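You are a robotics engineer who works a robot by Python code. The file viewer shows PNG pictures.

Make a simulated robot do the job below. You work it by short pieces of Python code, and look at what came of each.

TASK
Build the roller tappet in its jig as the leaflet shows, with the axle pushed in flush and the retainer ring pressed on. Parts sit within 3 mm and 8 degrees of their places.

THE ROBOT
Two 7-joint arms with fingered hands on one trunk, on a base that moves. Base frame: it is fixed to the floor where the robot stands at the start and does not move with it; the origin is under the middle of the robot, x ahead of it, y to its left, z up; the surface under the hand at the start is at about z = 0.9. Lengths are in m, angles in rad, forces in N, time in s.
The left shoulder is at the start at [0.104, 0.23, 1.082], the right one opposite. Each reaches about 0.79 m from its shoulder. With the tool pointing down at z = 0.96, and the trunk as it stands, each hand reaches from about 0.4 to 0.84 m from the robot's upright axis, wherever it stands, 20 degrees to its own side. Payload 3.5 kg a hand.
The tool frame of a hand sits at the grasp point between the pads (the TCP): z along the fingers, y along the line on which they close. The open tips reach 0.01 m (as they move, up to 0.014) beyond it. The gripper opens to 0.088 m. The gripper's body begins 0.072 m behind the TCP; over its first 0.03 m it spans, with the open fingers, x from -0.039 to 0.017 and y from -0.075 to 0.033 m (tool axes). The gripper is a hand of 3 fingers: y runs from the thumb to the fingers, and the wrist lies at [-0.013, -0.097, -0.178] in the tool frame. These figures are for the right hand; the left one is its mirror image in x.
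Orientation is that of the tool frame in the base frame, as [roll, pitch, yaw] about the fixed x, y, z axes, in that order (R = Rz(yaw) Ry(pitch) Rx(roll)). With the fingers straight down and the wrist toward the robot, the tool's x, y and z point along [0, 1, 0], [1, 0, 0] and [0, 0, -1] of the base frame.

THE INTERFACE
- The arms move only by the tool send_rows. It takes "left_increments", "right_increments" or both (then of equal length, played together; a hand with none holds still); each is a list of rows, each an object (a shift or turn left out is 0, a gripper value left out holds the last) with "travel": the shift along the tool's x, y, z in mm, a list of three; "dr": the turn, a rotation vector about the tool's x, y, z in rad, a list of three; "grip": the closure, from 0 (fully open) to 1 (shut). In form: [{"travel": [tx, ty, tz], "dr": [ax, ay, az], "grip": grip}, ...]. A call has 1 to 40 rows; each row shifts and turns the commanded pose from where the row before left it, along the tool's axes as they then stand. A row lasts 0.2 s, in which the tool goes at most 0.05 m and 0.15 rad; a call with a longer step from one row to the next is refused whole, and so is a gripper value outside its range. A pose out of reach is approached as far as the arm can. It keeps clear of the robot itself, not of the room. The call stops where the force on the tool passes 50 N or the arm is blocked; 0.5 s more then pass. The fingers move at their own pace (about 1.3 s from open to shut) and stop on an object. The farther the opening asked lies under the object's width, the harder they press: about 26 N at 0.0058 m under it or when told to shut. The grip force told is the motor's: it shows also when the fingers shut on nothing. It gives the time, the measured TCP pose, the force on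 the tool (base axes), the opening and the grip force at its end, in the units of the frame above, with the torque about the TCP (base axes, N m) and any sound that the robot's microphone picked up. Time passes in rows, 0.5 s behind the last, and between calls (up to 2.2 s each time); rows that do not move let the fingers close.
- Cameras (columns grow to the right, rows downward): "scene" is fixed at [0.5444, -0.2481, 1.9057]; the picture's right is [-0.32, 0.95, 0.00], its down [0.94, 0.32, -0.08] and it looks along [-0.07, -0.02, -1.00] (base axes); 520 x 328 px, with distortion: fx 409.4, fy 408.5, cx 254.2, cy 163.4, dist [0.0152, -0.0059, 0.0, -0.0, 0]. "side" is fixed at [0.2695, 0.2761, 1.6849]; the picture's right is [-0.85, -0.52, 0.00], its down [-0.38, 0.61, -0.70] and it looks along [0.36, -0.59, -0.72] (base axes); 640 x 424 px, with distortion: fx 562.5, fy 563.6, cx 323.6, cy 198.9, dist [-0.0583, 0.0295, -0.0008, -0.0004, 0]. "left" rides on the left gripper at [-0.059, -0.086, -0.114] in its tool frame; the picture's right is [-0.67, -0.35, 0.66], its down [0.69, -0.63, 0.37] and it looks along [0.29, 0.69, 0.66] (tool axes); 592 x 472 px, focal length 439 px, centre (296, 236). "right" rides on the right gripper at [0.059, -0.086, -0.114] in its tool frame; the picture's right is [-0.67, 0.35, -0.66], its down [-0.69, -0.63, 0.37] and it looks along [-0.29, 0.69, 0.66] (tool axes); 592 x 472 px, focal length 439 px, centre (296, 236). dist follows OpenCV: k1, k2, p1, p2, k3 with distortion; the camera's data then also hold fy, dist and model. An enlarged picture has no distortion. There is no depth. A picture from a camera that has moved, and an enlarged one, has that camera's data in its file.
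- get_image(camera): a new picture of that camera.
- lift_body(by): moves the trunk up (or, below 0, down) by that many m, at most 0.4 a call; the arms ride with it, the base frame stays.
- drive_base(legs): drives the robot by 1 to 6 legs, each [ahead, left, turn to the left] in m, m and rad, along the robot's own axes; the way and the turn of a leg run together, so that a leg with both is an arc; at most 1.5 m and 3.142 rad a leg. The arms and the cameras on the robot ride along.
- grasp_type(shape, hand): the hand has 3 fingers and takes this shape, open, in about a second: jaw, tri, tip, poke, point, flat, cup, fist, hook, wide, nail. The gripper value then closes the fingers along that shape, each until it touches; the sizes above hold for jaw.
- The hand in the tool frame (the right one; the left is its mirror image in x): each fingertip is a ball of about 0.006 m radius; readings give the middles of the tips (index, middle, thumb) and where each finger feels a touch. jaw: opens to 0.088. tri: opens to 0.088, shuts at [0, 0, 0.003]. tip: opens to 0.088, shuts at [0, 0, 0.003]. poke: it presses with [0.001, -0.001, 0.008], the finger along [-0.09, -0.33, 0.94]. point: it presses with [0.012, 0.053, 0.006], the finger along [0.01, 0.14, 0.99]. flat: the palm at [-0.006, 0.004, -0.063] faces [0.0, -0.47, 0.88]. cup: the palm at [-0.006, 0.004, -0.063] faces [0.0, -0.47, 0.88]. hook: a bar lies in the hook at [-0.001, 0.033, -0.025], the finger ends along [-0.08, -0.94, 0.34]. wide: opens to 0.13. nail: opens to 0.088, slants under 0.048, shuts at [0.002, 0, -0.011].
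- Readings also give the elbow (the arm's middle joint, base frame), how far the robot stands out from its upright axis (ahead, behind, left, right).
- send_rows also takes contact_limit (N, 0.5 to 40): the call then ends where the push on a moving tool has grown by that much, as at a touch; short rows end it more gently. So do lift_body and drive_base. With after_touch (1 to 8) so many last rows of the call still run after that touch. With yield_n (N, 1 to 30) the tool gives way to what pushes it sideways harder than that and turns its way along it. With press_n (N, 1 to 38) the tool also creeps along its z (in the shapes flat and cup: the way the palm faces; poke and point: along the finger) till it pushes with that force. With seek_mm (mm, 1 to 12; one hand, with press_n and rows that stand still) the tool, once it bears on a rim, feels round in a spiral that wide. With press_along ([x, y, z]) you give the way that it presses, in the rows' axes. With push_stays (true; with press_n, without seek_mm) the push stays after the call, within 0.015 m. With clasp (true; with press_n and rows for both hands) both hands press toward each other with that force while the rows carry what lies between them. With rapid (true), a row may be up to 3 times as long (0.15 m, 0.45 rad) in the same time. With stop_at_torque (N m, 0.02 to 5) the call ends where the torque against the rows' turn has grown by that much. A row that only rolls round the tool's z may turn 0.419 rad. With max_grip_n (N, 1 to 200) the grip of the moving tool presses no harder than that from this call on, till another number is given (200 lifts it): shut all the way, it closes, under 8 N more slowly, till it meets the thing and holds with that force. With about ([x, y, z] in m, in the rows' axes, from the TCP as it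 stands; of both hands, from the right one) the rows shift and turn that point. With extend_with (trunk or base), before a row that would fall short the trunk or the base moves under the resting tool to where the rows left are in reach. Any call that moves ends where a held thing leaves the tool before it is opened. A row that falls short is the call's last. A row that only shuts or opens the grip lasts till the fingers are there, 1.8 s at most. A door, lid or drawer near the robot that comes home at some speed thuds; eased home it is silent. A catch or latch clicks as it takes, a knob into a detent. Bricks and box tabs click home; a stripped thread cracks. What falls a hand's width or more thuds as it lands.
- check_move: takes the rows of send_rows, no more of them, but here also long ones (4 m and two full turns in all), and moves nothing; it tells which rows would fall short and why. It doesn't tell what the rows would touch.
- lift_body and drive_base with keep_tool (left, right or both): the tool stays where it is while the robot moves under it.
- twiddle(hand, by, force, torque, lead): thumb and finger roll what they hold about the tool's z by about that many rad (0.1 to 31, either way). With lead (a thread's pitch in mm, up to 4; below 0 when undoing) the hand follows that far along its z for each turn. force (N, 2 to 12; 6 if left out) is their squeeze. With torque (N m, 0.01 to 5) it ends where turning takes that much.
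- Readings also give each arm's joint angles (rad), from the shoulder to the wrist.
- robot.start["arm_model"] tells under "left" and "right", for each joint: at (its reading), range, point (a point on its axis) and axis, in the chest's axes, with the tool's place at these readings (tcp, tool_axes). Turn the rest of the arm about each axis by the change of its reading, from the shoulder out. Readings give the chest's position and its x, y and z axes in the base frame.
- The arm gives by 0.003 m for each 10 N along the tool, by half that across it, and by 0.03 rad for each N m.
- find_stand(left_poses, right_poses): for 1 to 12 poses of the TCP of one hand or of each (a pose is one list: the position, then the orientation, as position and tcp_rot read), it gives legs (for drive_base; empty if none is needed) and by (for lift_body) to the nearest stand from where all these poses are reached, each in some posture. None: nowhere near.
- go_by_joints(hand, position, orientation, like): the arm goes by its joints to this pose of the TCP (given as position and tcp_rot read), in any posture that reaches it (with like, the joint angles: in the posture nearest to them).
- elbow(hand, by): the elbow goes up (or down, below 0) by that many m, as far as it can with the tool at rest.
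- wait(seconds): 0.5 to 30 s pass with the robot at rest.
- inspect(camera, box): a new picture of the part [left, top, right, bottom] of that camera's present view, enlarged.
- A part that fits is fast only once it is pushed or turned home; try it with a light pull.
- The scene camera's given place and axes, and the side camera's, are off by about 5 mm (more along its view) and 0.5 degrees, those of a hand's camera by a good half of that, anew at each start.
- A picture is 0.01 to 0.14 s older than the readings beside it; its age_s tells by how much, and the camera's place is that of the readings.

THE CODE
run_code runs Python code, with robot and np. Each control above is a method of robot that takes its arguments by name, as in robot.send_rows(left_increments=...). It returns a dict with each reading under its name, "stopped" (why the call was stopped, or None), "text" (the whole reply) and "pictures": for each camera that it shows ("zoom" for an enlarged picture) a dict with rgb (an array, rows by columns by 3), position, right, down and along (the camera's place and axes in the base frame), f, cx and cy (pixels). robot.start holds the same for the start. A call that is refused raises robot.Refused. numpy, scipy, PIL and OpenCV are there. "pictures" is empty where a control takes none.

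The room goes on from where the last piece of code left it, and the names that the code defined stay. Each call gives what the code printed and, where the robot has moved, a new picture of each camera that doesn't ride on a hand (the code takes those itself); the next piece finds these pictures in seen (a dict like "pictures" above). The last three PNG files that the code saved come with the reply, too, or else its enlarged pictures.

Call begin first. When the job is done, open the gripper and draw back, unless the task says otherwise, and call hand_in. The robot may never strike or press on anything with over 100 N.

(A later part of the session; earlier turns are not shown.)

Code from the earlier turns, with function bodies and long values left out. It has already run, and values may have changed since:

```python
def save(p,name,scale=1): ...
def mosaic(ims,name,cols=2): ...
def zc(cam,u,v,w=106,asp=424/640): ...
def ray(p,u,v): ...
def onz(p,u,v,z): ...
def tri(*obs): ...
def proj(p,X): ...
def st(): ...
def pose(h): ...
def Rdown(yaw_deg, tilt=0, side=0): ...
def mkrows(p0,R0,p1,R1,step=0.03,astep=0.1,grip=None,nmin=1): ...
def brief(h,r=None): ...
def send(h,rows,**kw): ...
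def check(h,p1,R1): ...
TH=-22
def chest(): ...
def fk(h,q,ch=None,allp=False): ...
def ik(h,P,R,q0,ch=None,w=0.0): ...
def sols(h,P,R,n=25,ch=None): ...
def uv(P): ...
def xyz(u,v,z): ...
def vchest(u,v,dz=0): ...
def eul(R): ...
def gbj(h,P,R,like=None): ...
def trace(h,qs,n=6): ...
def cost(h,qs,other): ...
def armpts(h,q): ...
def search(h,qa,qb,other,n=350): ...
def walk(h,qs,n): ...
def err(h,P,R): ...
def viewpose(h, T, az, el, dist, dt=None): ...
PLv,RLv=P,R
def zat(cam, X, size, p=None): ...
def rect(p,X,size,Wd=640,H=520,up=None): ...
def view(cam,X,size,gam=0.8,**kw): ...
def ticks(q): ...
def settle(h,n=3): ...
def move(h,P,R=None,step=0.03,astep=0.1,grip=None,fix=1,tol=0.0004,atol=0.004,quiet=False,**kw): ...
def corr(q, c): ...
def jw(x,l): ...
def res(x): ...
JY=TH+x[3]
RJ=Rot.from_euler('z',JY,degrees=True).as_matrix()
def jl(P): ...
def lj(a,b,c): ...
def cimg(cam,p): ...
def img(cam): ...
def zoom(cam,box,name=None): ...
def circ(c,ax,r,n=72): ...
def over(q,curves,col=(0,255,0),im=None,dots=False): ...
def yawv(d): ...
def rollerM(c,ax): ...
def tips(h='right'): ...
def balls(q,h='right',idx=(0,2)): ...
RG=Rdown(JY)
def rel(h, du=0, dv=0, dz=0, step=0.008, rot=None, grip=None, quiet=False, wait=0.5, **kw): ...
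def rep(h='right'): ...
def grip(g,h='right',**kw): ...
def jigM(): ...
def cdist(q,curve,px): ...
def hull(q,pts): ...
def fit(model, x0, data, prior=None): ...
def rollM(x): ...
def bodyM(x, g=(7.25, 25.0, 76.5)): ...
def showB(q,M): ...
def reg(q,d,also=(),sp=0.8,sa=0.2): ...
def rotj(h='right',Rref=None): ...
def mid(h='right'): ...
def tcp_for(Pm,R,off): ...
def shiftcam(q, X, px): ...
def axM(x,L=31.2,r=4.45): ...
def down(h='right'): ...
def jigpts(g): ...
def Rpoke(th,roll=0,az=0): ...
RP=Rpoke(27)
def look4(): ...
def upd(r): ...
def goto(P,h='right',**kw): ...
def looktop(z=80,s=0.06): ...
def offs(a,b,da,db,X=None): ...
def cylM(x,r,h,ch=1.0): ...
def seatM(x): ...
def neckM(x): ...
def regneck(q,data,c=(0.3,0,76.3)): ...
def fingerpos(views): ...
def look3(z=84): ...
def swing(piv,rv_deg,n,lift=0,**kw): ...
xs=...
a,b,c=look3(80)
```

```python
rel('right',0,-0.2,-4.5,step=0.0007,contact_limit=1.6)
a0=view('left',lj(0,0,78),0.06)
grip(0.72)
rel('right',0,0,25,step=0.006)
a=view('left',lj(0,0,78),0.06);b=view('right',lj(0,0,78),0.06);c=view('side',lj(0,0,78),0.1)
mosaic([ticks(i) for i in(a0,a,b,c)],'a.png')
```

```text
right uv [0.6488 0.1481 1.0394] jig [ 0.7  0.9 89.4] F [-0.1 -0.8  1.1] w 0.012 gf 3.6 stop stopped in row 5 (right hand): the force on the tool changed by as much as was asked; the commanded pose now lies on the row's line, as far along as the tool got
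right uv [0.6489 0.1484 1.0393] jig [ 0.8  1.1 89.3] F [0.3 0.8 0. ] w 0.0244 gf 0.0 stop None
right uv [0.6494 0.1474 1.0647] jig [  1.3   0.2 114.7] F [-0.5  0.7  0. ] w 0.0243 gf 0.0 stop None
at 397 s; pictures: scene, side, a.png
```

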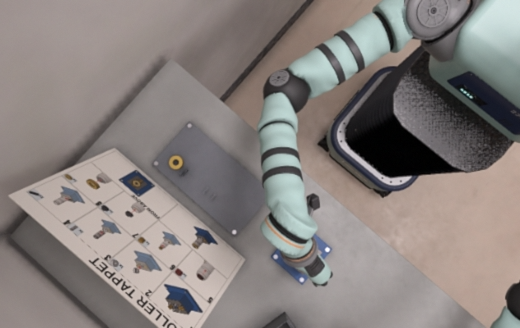

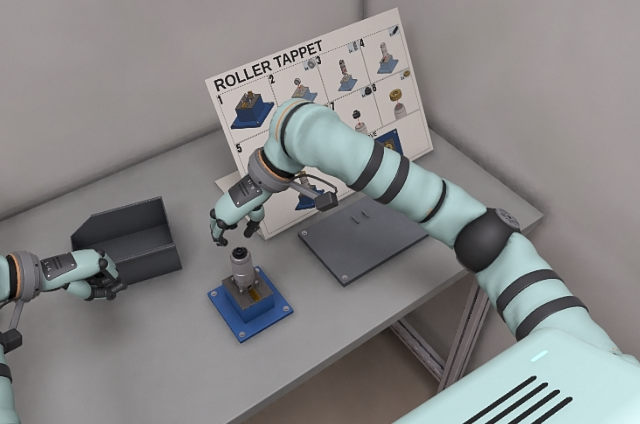

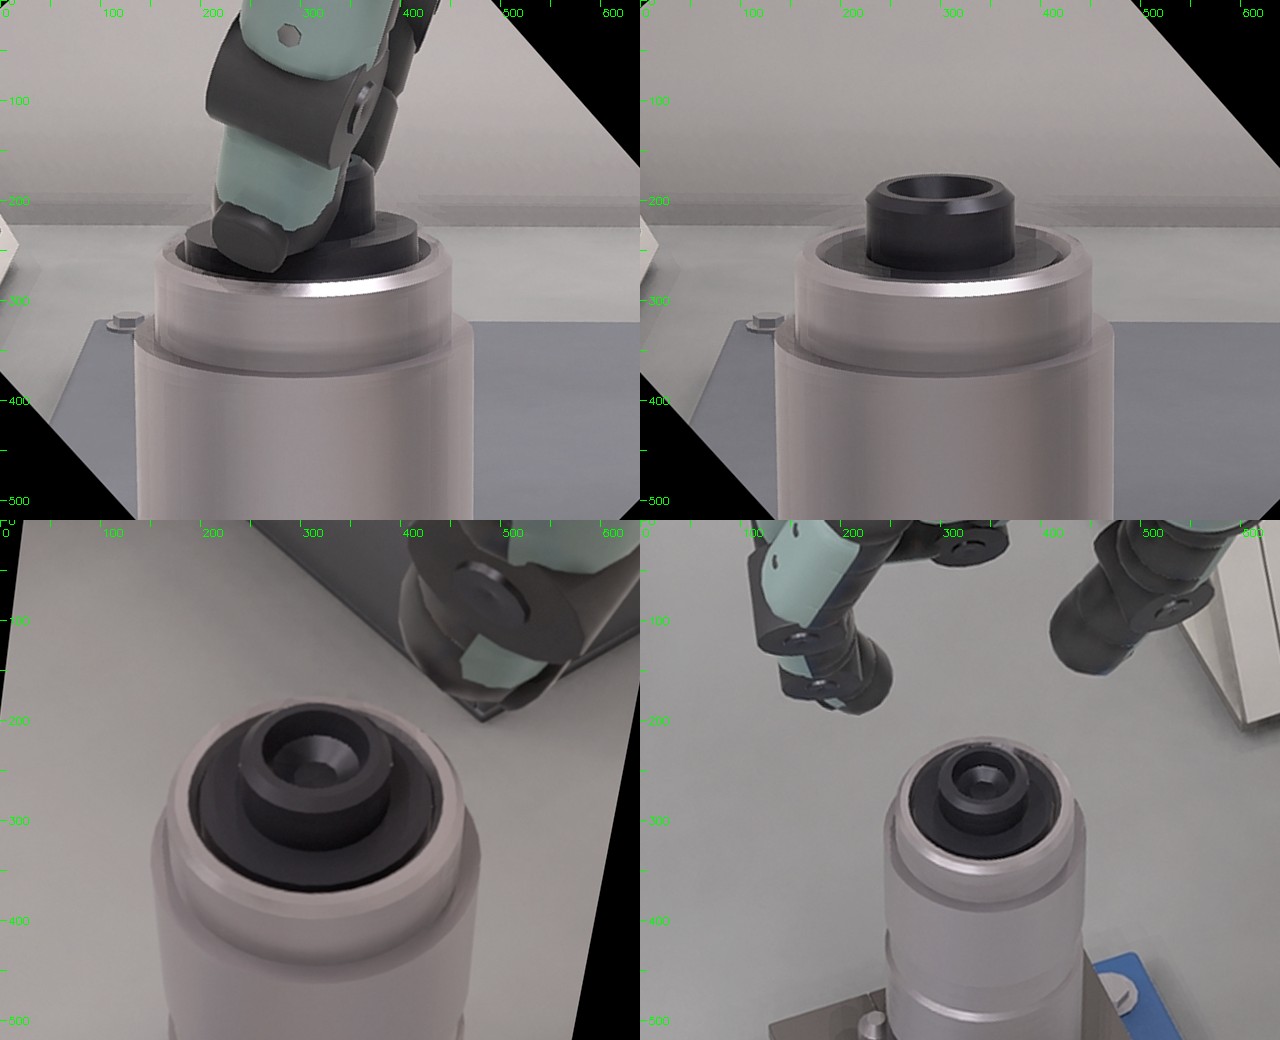

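```python
rel('right',0,0,20,step=0.01,wait=0)
move('right',lj(-10,-150,130),Rdown(JY+20),fix=0,step=0.025)
r=upd(robot.grasp_type(shape='tri',hand='right'));grip(0.45)
G0=xyz(0.671,-0.223,0.922)
print(check('right',G0+[0,0,0.035],RG).split('\n')[0])
move('right',G0+[0,0,0.08],RG,fix=0,step=0.02,contact_limit=None) if False else move('right',G0+[0,0,0.08],RG,fix=0,step=0.02)
print(uv(st()['right_elbow']))
move('right',G0+[0,0,0.035],RG,fix=0,step=0.012)
print(uv(st()['right_elbow']),st()['right_fingertips'])
b=view('right',G0,0.07);c=view('side',G0,0.12)
mosaic([ticks(i) for i in(b,c)],'a.png')
```

```text
right uv [0.648  0.147  1.0842] jig [ -0.   -0.3 134.2] F [ 0.4 -0.5 -0.4] w 0.0243 gf 0.0 stop None
right at [ 0.6368 -0.0019  1.0799] err mm [ 0.1 -0.8  0.1] deg [ 0.44 -0.11  0.01] F [-0.2, -0.2, -1.0] w 0.0243 gf 0.1 stop None
right uv [ 0.6368 -0.0019  1.0799] jig [ -10.1 -149.2  129.9] F [0.2 0.1 0.9] w 0.0486 gf 0.1 stop None
every row is in reach
right at [ 0.6715 -0.2247  1.0013] err mm [-0.5  1.7  0.7] deg [-0.15  0.17  0.12] F [-0.7, -0.2, -0.2] w 0.0486 gf 0.0 stop None
[ 0.2913 -0.2603  1.1173]
right at [ 0.6729 -0.2204  0.9571] err mm [-1.9 -2.6 -0.1] deg [-0.15  0.17  0.12] F [-0.4, -0.3, 0.0] w 0.0486 gf 0.2 stop None
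[ 0.2902 -0.2601  1.0978] [[0.0077, 0.03, 0.0047], [-0.0059, 0.0301, 0.0023], [-0.0002, -0.0309, 0.0029]]
at 410 s; pictures: scene, side, a.png
```

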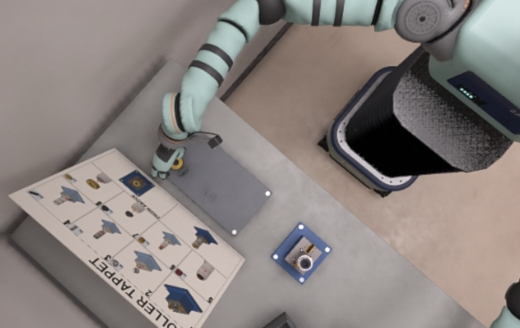

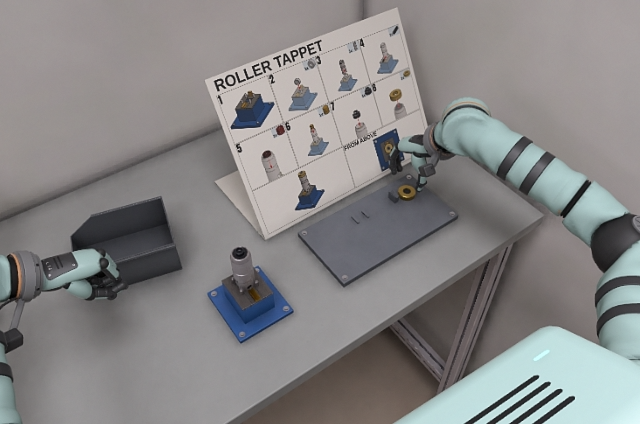

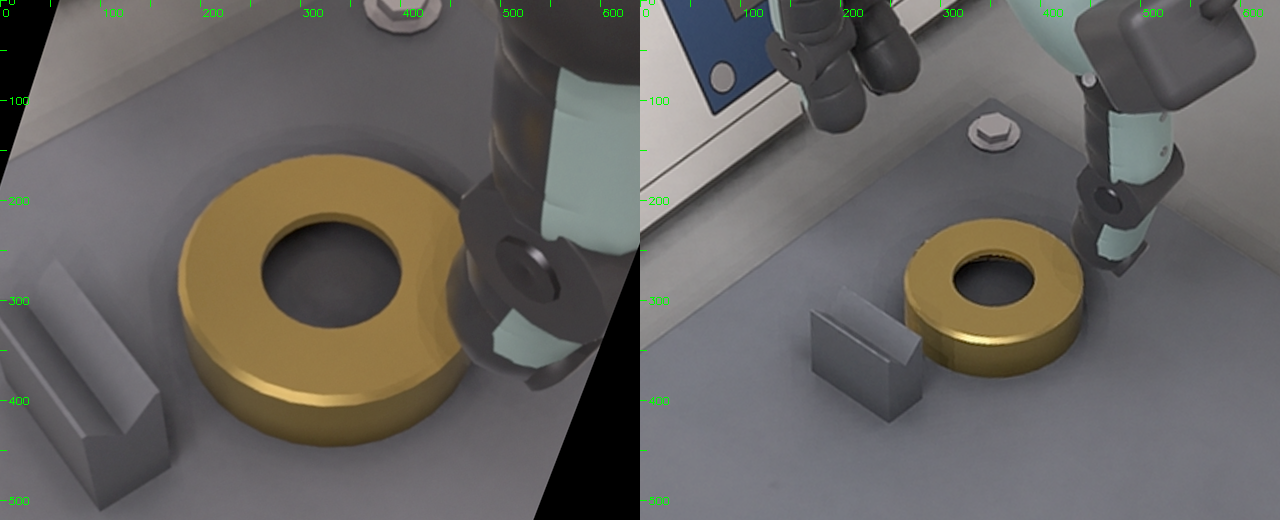

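```python
xg=fit(lambda x:cylM(x[:3],x[3],x[4]),np.r_[jl(G0)[:2],-37.5,16.7,9.5],[(b,'tc',[(331,269)]),(b,'sil*',[(178,275),(187,330),(330,447),(330,154),(440,405)]),(b,'top',[(330,395),(188,270)])],prior=[5,5,0.1,1,1])
G0=lj(xg[0],xg[1],-30);print(uv(G0))
goto(G0+RJ@np.array([0.0,-0.001,0.016]),step=0.005,grip=0.5,contact_limit=2)
goto(G0+RJ@np.array([0.0,-0.001,0.006]),step=0.003,contact_limit=2)
rel('right',0,0,-6,step=0.0007,contact_limit=1.5)
print(st()['right_fingertips'],st().get('right_touch'),rotj())
b=view('right',G0,0.08);c=view('side',G0,0.12)
mosaic([ticks(i) for i in(b,c)],'a.png')
```

```text
fit [  23.72 -370.03  -37.5    16.64   10.35] res [ 0.9  0.  -1.2  2.5 -0.8 -1.   0.9  1.1 -0.3 -0.4  0.  -0.  -0.1  0.9]
[ 0.6688 -0.223   0.92  ]
right uv [ 0.667  -0.225   0.9369] jig [  21.9 -372.1  -13.1] F [-0.2  0.2  0.6] w 0.0432 gf 0.0 stop None
right uv [ 0.6699 -0.2237  0.9265] jig [  24.8 -370.8  -23.5] F [ 0.7  0.1 -0.4] w 0.0432 gf 0.0 stop None
right uv [ 0.6698 -0.2227  0.9223] jig [  24.7 -369.8  -27.7] F [-0.2 -0.2  0.4] w 0.0436 gf 0.2 stop stopped in row 8 (right hand): the force on the tool changed by as much as was asked; the commanded pose now lies on the row's line, as far along as the tool got
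[[0.0068, 0.0276, 0.0042], [-0.0077, 0.0276, 0.0029], [-0.0002, -0.029, 0.0025]] [None, [-0.011, 0.0279, 0.01], None] [-0.17  0.15  0.12]
at 416 s; pictures: scene, side, a.png
```

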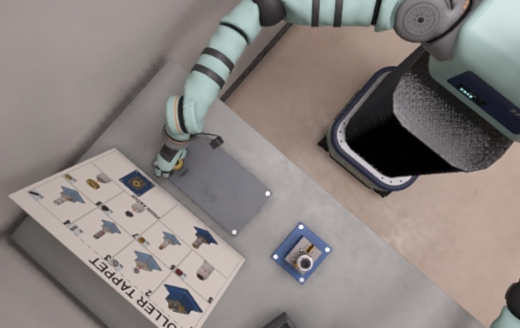

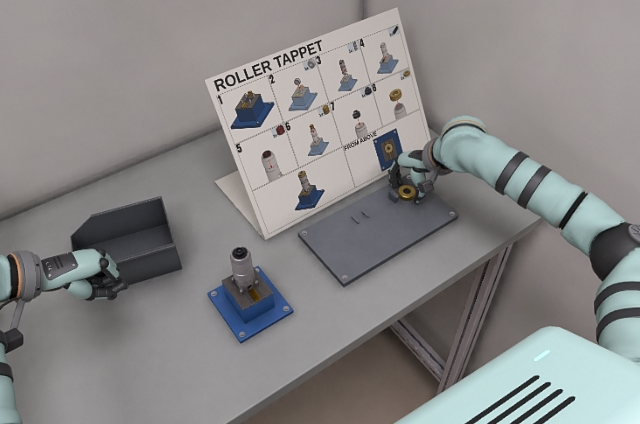

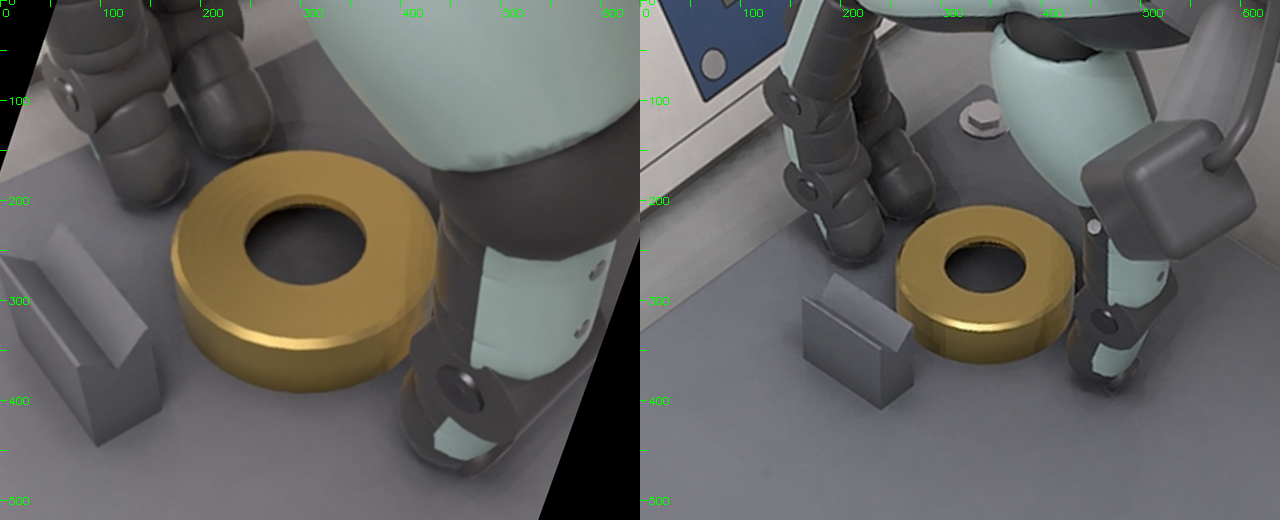

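```python
rel('right',0,-0.4,0.2)
r=grip(1,max_grip_n=5);print(r['right_fingertips'],r.get('right_touch'))
rel('right',0,0,10,step=0.003)
print(st()['right_fingertips'],st().get('right_touch'))
c=view('right',G0+[0,0,0.01],0.08);save(ticks(c),'b.png')
if st()['right_finger_force']>2 and st()['right_grip_width']>0.02 and not st()['stopped']:
    rel('right',-10,0,130,step=0.02,wait=0)
    move('right',lj(1,0,113),RG,fix=0,step=0.022)
    goto(lj(1,0,97),step=0.004,contact_limit=2)
    print(st()['right_fingertips'],st().get('right_touch'))
    a,b=looktop(84,0.07)
```

```text
right uv [ 0.6699 -0.2227  0.9223] jig [  24.8 -369.7  -27.7] F [-0.7  0.2 -0.1] w 0.0443 gf 0.1 stop None
right uv [ 0.67   -0.2226  0.9227] jig [  24.9 -369.7  -27.3] F [0.4 0.1 1.1] w 0.0273 gf 5.3 stop None
[[0.0068, 0.0188, 0.0035], [-0.0071, 0.0202, 0.0034], [0.0006, -0.023, 0.0032]] [[0.0084, 0.0172, 0.0074], [-0.0051, 0.0154, 0.0039], [-0.0014, -0.0171, 0.0026]]
right uv [ 0.6684 -0.2229  0.9328] jig [  23.3 -369.9  -17.2] F [ 0.6 -0.3 -0.6] w 0.0273 gf 4.8 stop None
[[0.0077, 0.0187, 0.0038], [-0.0067, 0.0196, 0.0032], [-0.0001, -0.021, 0.0025]] [[0.0061, 0.0154, 0.0026], [-0.0054, 0.0156, 0.0026], [-0.0002, -0.0168, 0.003]]
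right uv [ 0.6596 -0.224   1.0635] jig [  14.5 -371.2  113.5] F [0.3 0.3 0.7] w 0.0273 gf 5.1 stop None
right at [0.6513 0.1464 1.0634] err mm [-2.2  0.8 -0.4] deg [ 0.26 -0.    0.24] F [-0.5, 0.3, -0.3] w 0.0273 gf 5.5 stop None
right uv [0.6467 0.1482 1.0459] jig [-1.4  1.  95.9] F [ 1.3  0.1 -0.1] w 0.0273 gf 5.2 stop None
[[0.0077, 0.0187, 0.0038], [-0.0067, 0.0196, 0.0032], [-0.0001, -0.021, 0.0025]] [[0.0058, 0.0145, 0.0029], [-0.0051, 0.0161, 0.0035], [0.0004, -0.0174, 0.0035]]
at 429 s; pictures: scene, side, b.png, a.png
```

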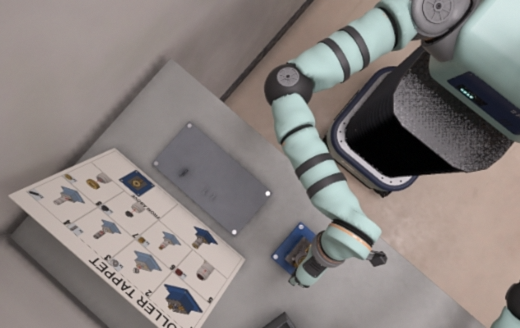

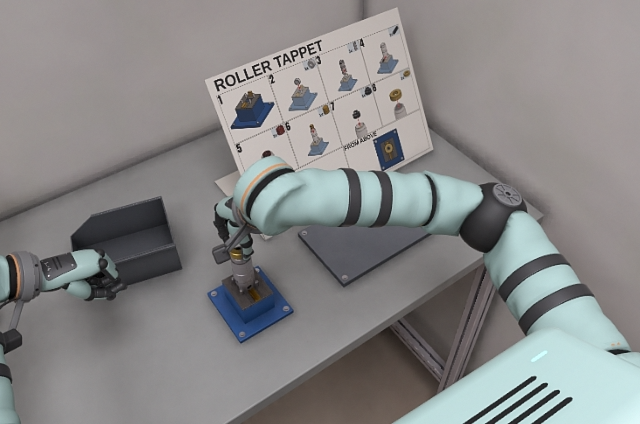

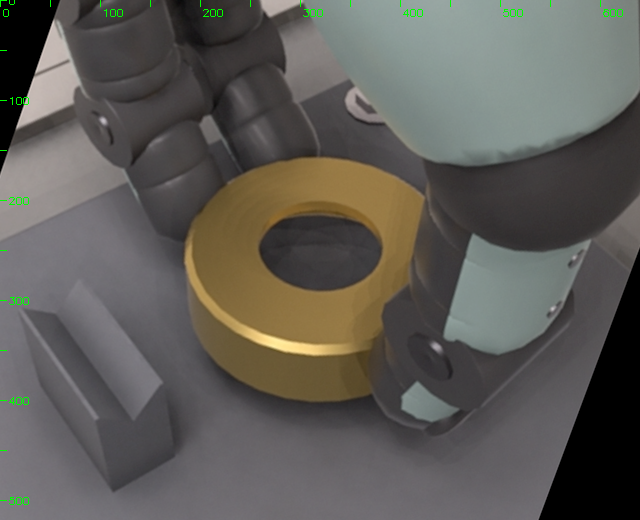

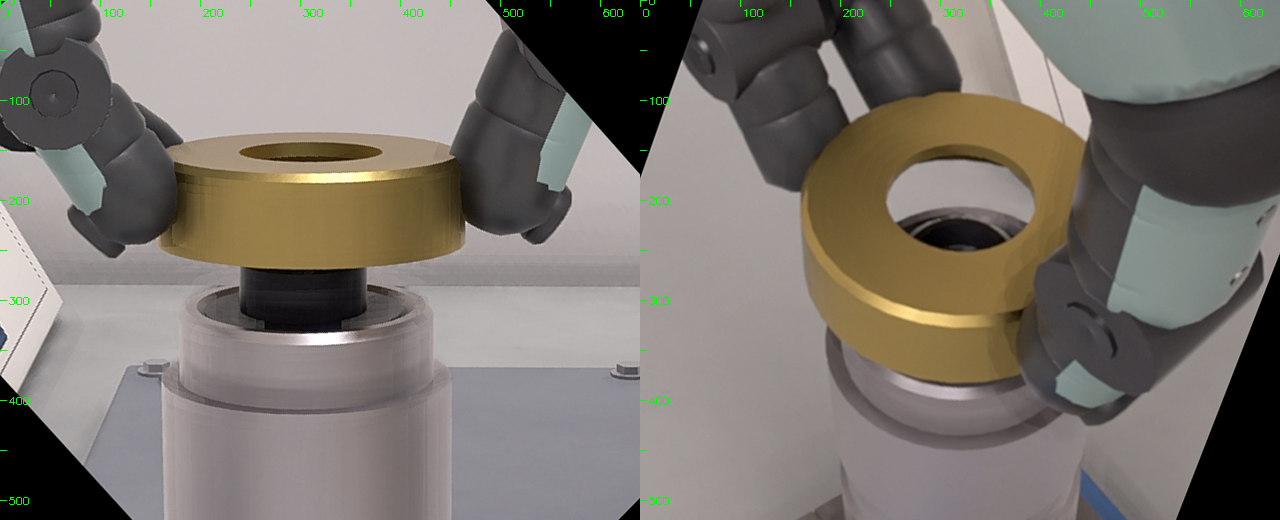

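```python
s=offs(a,b,5.5,-2)
rel('right',-s[0],-s[1],-5,step=0.001,contact_limit=1.6)
a=view('left',lj(0,0,80),0.07);b=view('right',lj(0,0,80),0.07);c=view('side',lj(0,0,80),0.1)
mosaic([ticks(i) for i in(a,b,c)],'a.png')
```

```text
offset u,v [-0.64  0.72]
right uv [0.6483 0.1478 1.041 ] jig [ 0.3  0.6 91. ] F [ 0.3 -0.6  0.2] w 0.0257 gf 4.8 stop None
at 431 s; pictures: scene, side, a.png
```

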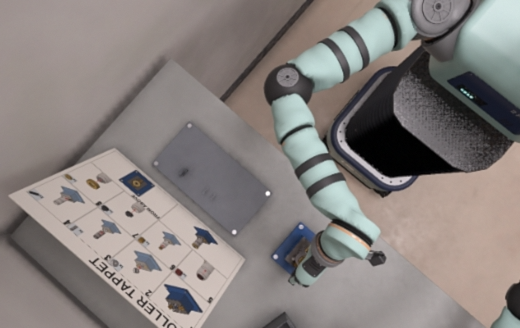

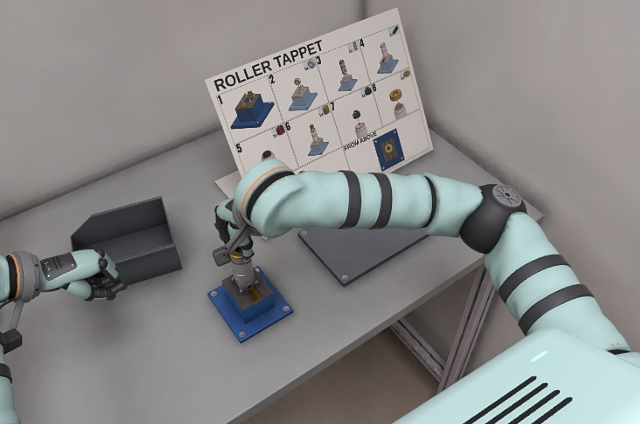

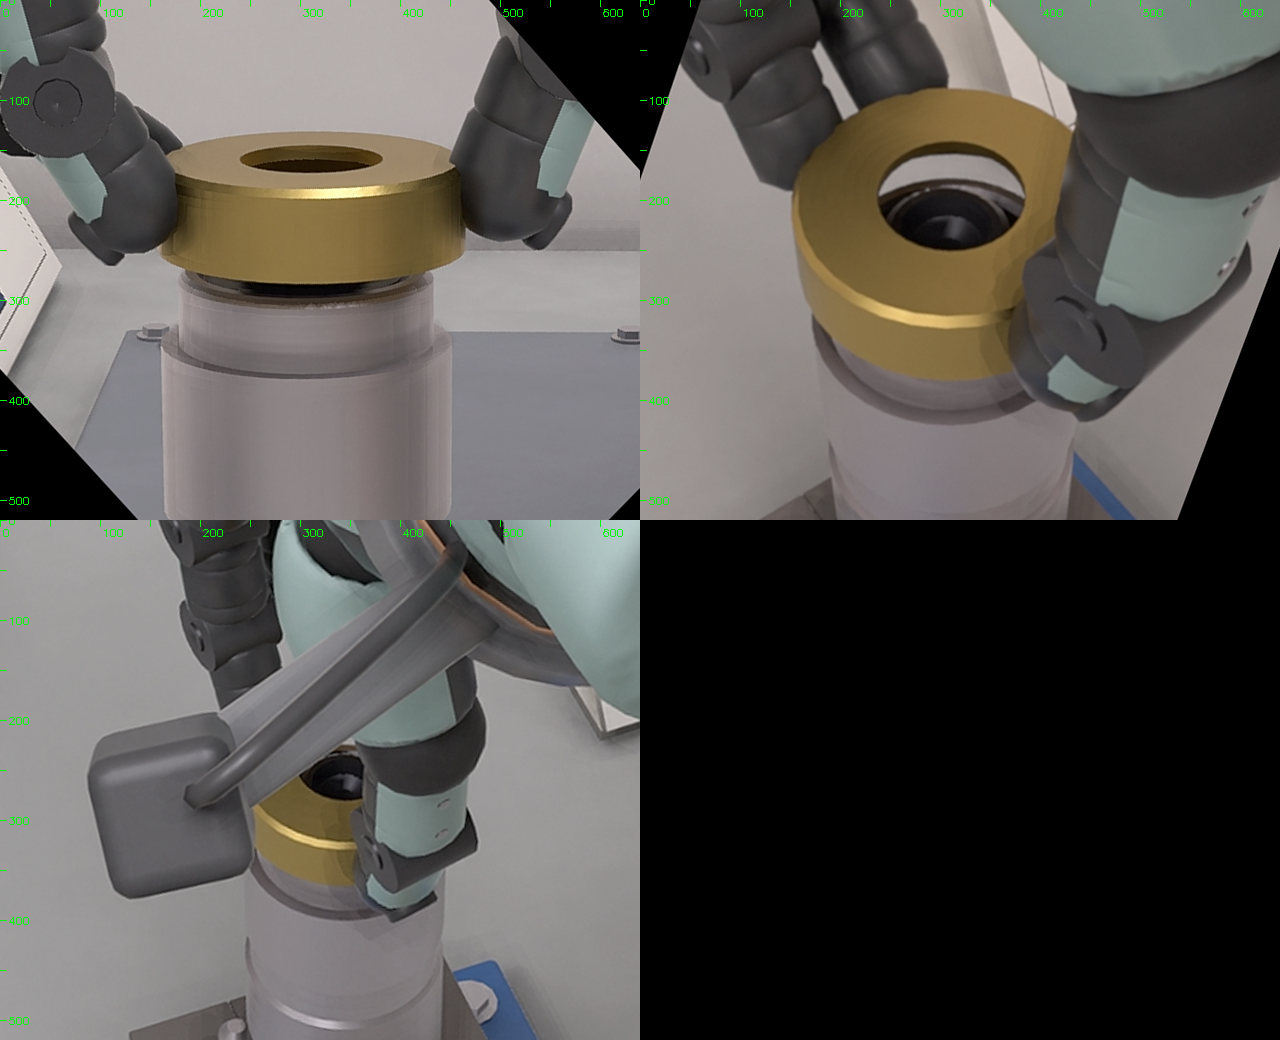

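```python
s=offs(a,b,6,1)
rel('right',-s[0],-s[1],0)
a0=view('left',lj(0,0,80),0.07)
rel('right',0,0,-11,step=0.0007,contact_limit=2.5)
print(st()['right_fingertips'],st().get('right_touch'))
a=view('left',lj(0,0,76),0.07);b=view('right',lj(0,0,76),0.07)
mosaic([ticks(i) for i in(a0,a,b)],'a.png')
```

```text
offset u,v [-0.67  0.35]
right uv [0.6484 0.1459 1.0416] jig [ 0.3 -1.3 91.6] F [ 0.3  0.3 -0.3] w 0.0257 gf 5.6 stop None
right uv [0.6484 0.1469 1.0304] jig [ 0.3 -0.3 80.4] F [-0.4  0.3  0.9] w 0.0257 gf 4.8 stop None
[[0.0073, 0.0186, 0.0033], [-0.0067, 0.0189, 0.003], [0.0003, -0.0206, 0.0024]] [[0.0059, 0.0164, 0.0037], [-0.0053, 0.0156, 0.0035], [-0.0001, -0.0177, 0.0028]]
at 436 s; pictures: scene, side, a.png
```

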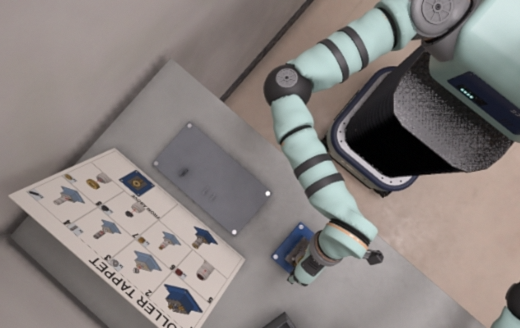

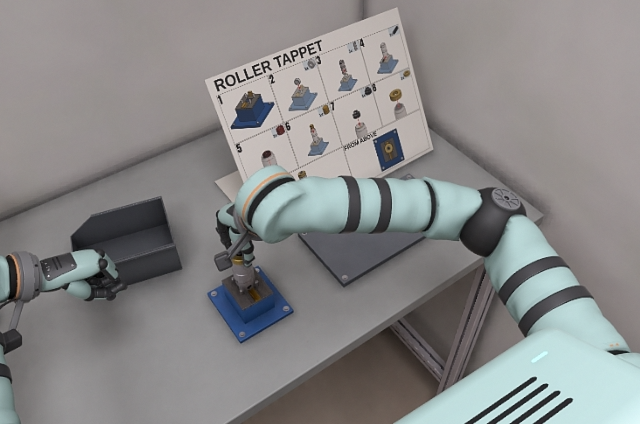

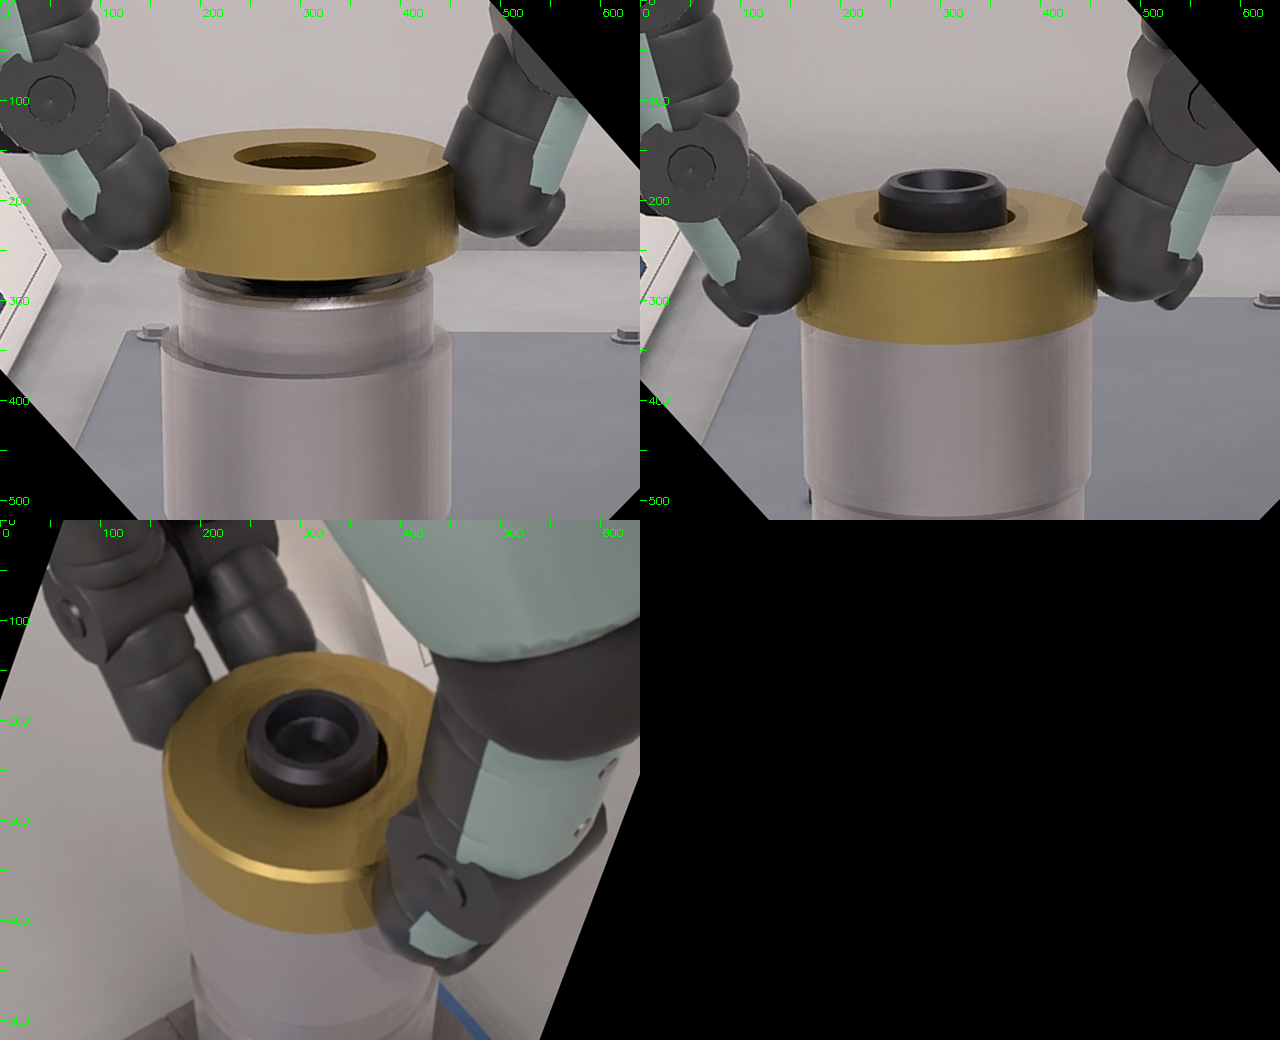

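```python
r=send('right',[{'travel':[0,0,0]}]*5,press_n=4);rep();print([l for l in r['text'].split('\n') if not l.startswith(('left','right','chest','robot','trunk','stands'))])
a0=view('left',lj(0,0,76),0.07)
grip(0.5)
rel('right',0,0,18,step=0.005)
a1=view('left',lj(0,0,76),0.07)
for g in (0.9,0.85):
    r=grip(g,max_grip_n=200);print(r['right_fingertips'])
a=view('left',lj(0,0,84),0.07);b=view('right',lj(0,0,84),0.07)
mosaic([ticks(i) for i in(a0,a1,a,b)],'a.png')
```

```text
>> heard: snap
right uv [0.6484 0.147  1.0299] jig [ 0.3 -0.3 79.9] F [0.3 0.8 3.8] w 0.0257 gf 4.5 stop None
['t: 436.7', 'heard: snap']
right uv [0.649  0.1468 1.0296] jig [ 0.9 -0.4 79.6] F [ 0.8 -1.   0.1] w 0.0435 gf 0.1 stop None
right uv [0.6487 0.1465 1.0467] jig [ 0.6 -0.8 96.7] F [-0.1  0.1 -0.8] w 0.0436 gf 0.0 stop None
right uv [0.6487 0.1465 1.0466] jig [ 0.6 -0.8 96.6] F [-1.  -0.4 -0.5] w 0.0076 gf 0.0 stop None
[[0.007, 0.0092, 0.0028], [-0.0065, 0.0088, 0.003], [-0.0003, -0.0066, 0.0021]]
right uv [0.6487 0.1465 1.0466] jig [ 0.6 -0.8 96.6] F [0.8 0.9 0.5] w 0.0146 gf 0.0 stop None
[[0.0066, 0.0137, 0.0027], [-0.0071, 0.0131, 0.003], [0.0001, -0.013, 0.0017]]
at 442 s; pictures: scene, side, a.png
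```

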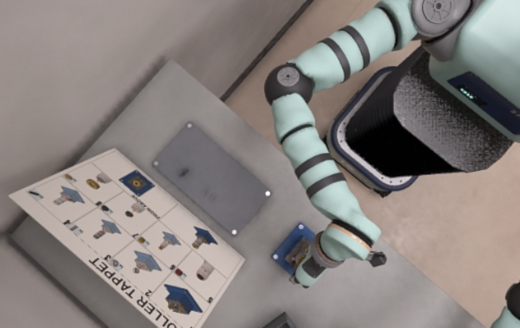

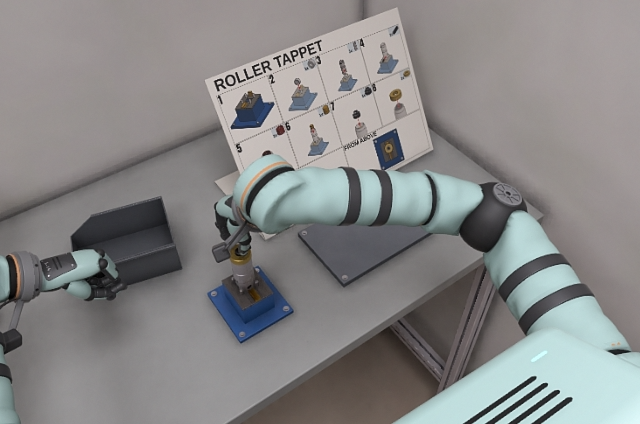

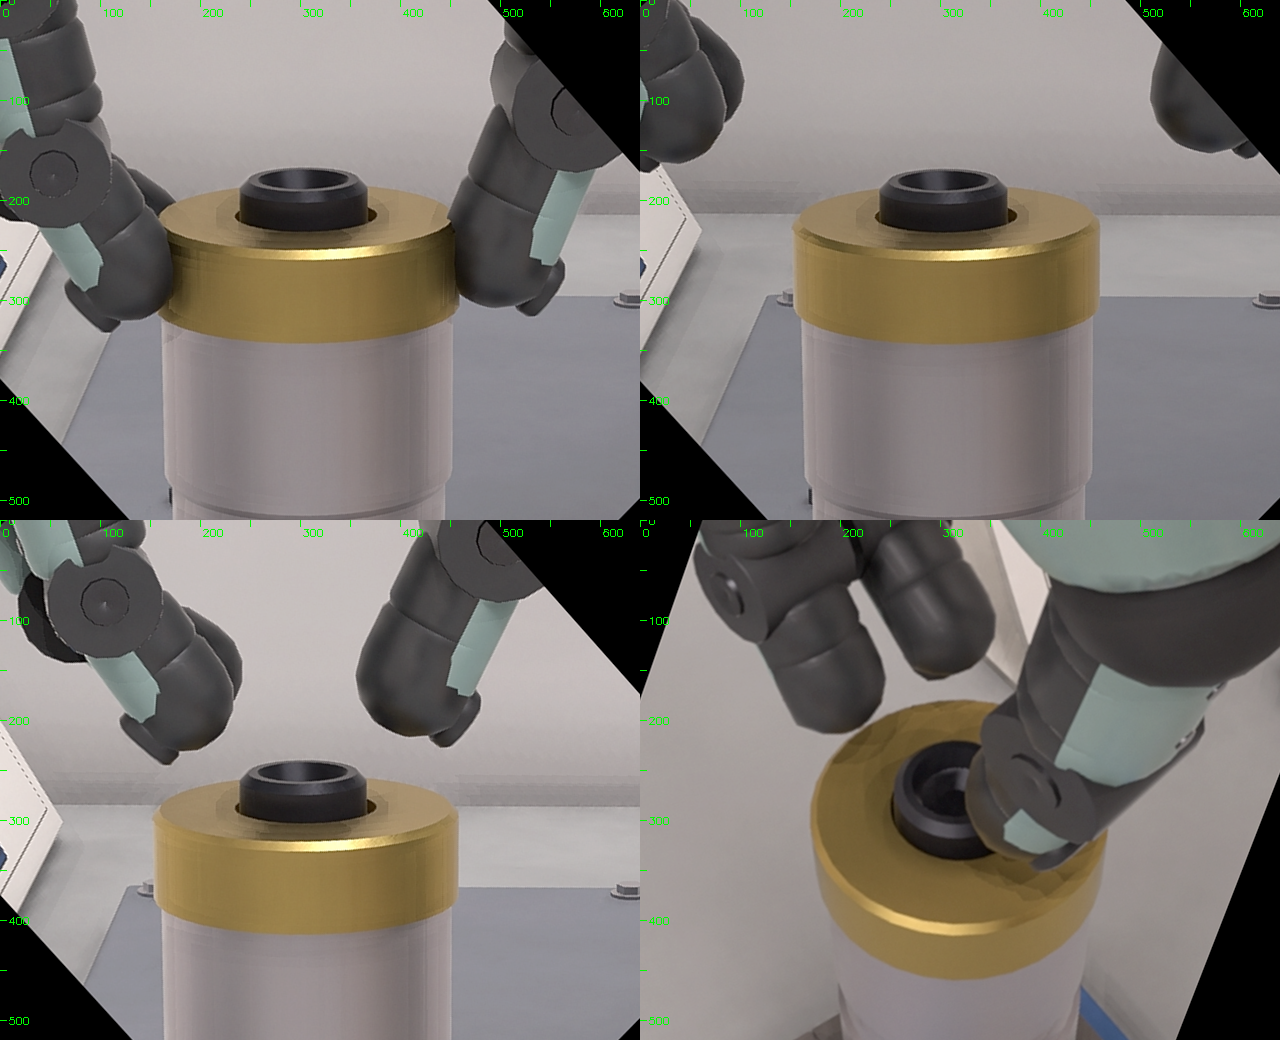

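```python
rel('right',0,0,25,step=0.01,wait=0)
move('right',lj(-60,-120,120),Rdown(JY+40),fix=0,step=0.025)
ims=[]
P,R=viewpose('left',lj(16.3,0,10),-90+(JY-TH),30,0.26)
print(uv(P),check('left',P,R).split('\n')[0])
move('left',P,R,fix=0,step=0.015)
print(jl(img('left')['position']))
f1=view('left',lj(14,0,10),0.045);save(ticks(f1),'a.png')
P,R=viewpose('left',lj(-15.3,0,10),-90+(JY-TH),30,0.26)
move('left',P,R,fix=0,step=0.015)
print(jl(img('left')['position']))
f2=view('left',lj(-14,0,10),0.045);save(ticks(f2),'b.png')
```

```text
right uv [0.6475 0.147  1.071 ] jig [ -0.5  -0.3 121. ] F [-0.4  0.4 -0.5] w 0.0147 gf 0.1 stop None
right at [0.5855 0.0265 1.0697] err mm [1.6 1.2 0.3] deg [ 0.03 -0.29 -0.17] F [-0.1, -0.2, 0.1] w 0.0147 gf 0.1 stop None
[0.7243 0.2608 1.0002] left hand would fall short: row 1, 2 (row 1: the arm is stretched; short by 0.02 m and 0.035 rad; the last pose is in reach with the trunk moved by -0.1 m; with extend_with the robot looks for a place from which the rows are in reach)
left at [0.7049 0.307  1.0189] err mm [ 19.3 -46.3 -18.7] deg [ 6.03 -0.22  0.53] F [-0.6, 0.3, -0.3] w 0.0806 gf 0.1 stop None
[ -7.3271 283.1105 148.9736]
left at [0.6888 0.2631 1.0033] err mm [ 3.9 -2.1 -3.1] deg [ 0.19 -0.08  0.1 ] F [0.2, -0.5, 0.9] w 0.0806 gf 0.1 stop None
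[-20.287  230.6215 144.1029]
at 450 s; pictures: scene, side, a.png, b.png
```

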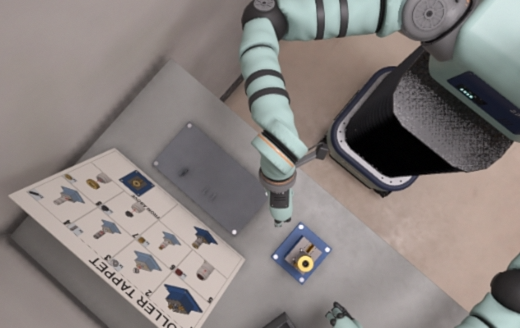

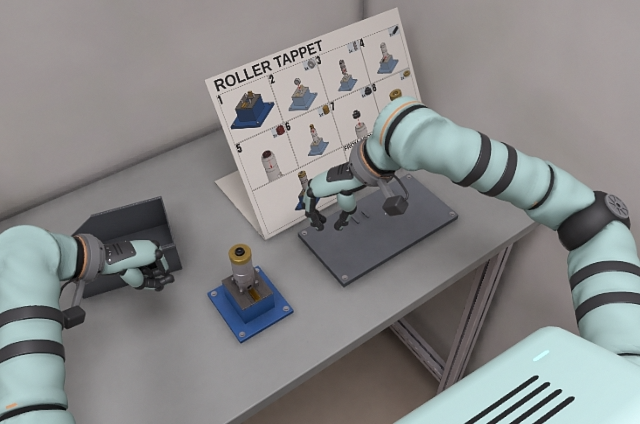

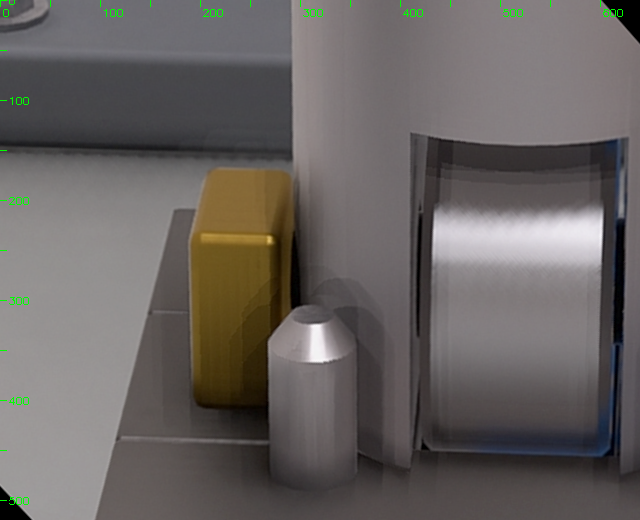

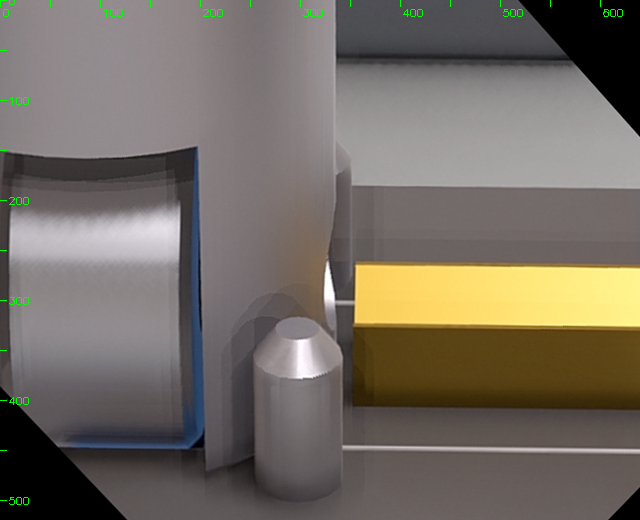

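```python
print(st()['left_shape'],st()['left_fingertips'])
move('left',PLv,RLv,fix=0,step=0.015)
move('right',lj(-90,-40,85),Rdown(JY+75,0,-20),fix=0,step=0.02)
r=upd(robot.grasp_type(shape='poke',hand='right'))
r=upd(robot.wait(seconds=1.0));print(r['right_fingertips'])
POFF=np.array([0.0023,0.0002,0.0027])
move('right',tcp_for(lj(-80,0,50),RP,POFF),RP,fix=0,step=0.015,astep=0.07)
move('right',tcp_for(lj(-45,0.5,17),RP,POFF),RP,fix=0,step=0.006,contact_limit=3)
e=np.array([-30,0.5,13])-jl(tips()[0]);rel('right',*e,step=0.002,contact_limit=2)
print(st()['right_fingertips'][0],jl(tips()[0]))
a,b,c,d=look4()
```

```text
fist [[-0.0044, -0.0051, -0.0496], [0.0076, -0.006, -0.048], [-0.0165, 0.0153, -0.0155]]
left at [0.6963 0.3218 1.0227] err mm [-0.6  1.2  3.7] deg [-0.25 -0.14 -0.12] F [-0.4, 0.0, -0.4] w 0.0806 gf 0.0 stop None
right at [0.5596 0.1082 1.0338] err mm [-1.9 -0.3  1.2] deg [-0.2   0.4  -0.47] F [-0.6, -0.2, 0.1] w 0.0147 gf 0.1 stop None
[[0.0023, 0.0004, 0.0009], [-0.0082, -0.003, -0.0398], [0.0062, -0.0025, -0.0346]]
right at [0.5668 0.1493 1.0041] err mm [ 0.3 -2.4 -0.8] deg [ 0.3  -0.2  -0.27] F [-0.8, 0.9, -0.2] w 0.0001 gf 0.0 stop None
right at [0.6022 0.1474 0.9689] err mm [-0.  -0.3  1.4] deg [ 0.05 -0.27  0.19] F [-0.5, -0.5, 0.4] w 0.0001 gf 0.0 stop None
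right uv [0.6168 0.1466 0.9662] jig [-31.3  -0.9  16.2] F [ 0.9  0.9 -0.4] w 0.0001 gf 0.1 stop None
[0.0023, 0.0004, 0.0009] [-31.8936  -0.2614  13.8832]
at 469 s; pictures: scene, side, a.png
```

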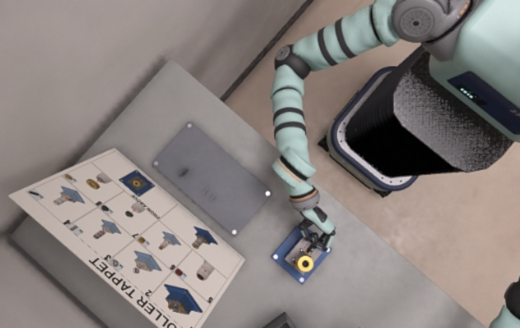

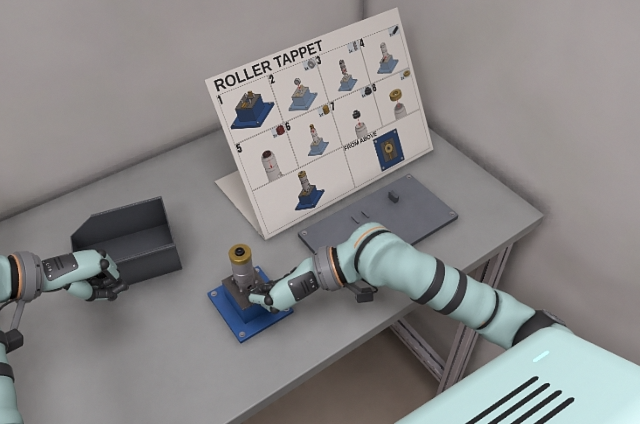

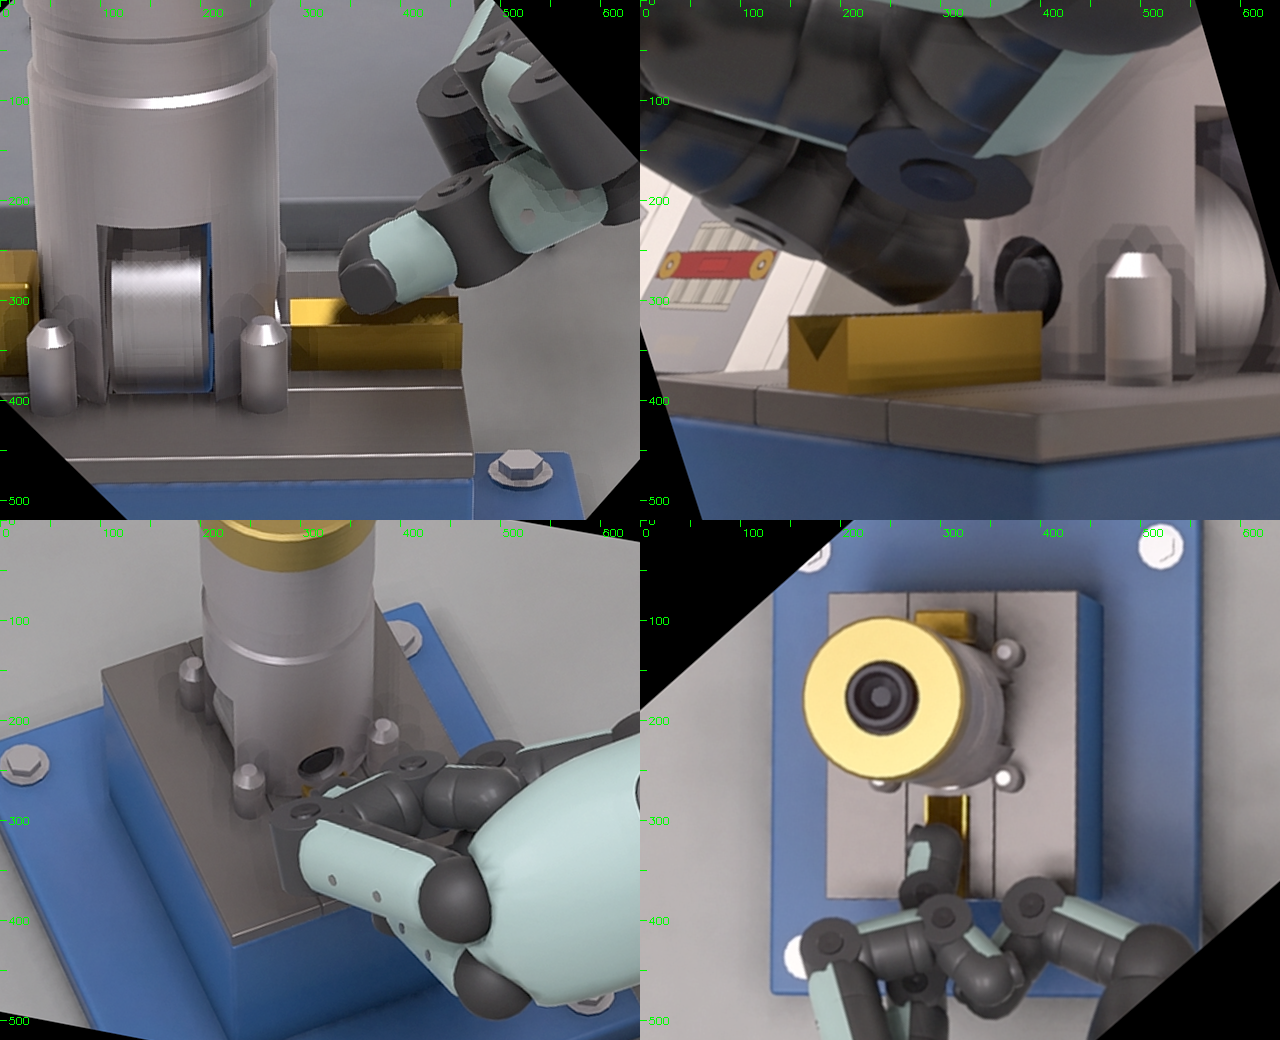

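```python
rel('right',3,-0.4,-2.7,step=0.0007,contact_limit=1.5)
b0=view('right',lj(-25,0,10),0.06)
rel('right',11,0,0,step=0.0007,contact_limit=7)
print(st()['right_fingertips'][0],st().get('right_touch'),jl(tips()[0]))
a,b,c,d=look4();save(ticks(b0),'b.png')
```

```text
right uv [0.6218 0.147  0.9634] jig [-26.3  -0.4  13.4] F [0.5 0.3 1.1] w 0.0001 gf 0.1 stop stopped in row 6 (right hand): the force on the tool changed by as much as was asked; the commanded pose now lies on the row's line, as far along as the tool got
right uv [0.6273 0.1473 0.9651] jig [-20.8  -0.1  15.1] F [-3.1  0.1 -0.9] w 0.0001 gf 0.1 stop stopped in row 15 (right hand): the force on the tool changed by as much as was asked; the commanded pose now lies on the row's line, as far along as the tool got
[0.0015, -0.0002, 0.0037] [[-0.003, 0.002, 0.0071], None, None] [-18.5777   0.8928  11.924 ]
at 474 s; pictures: scene, side, a.png, b.png
```

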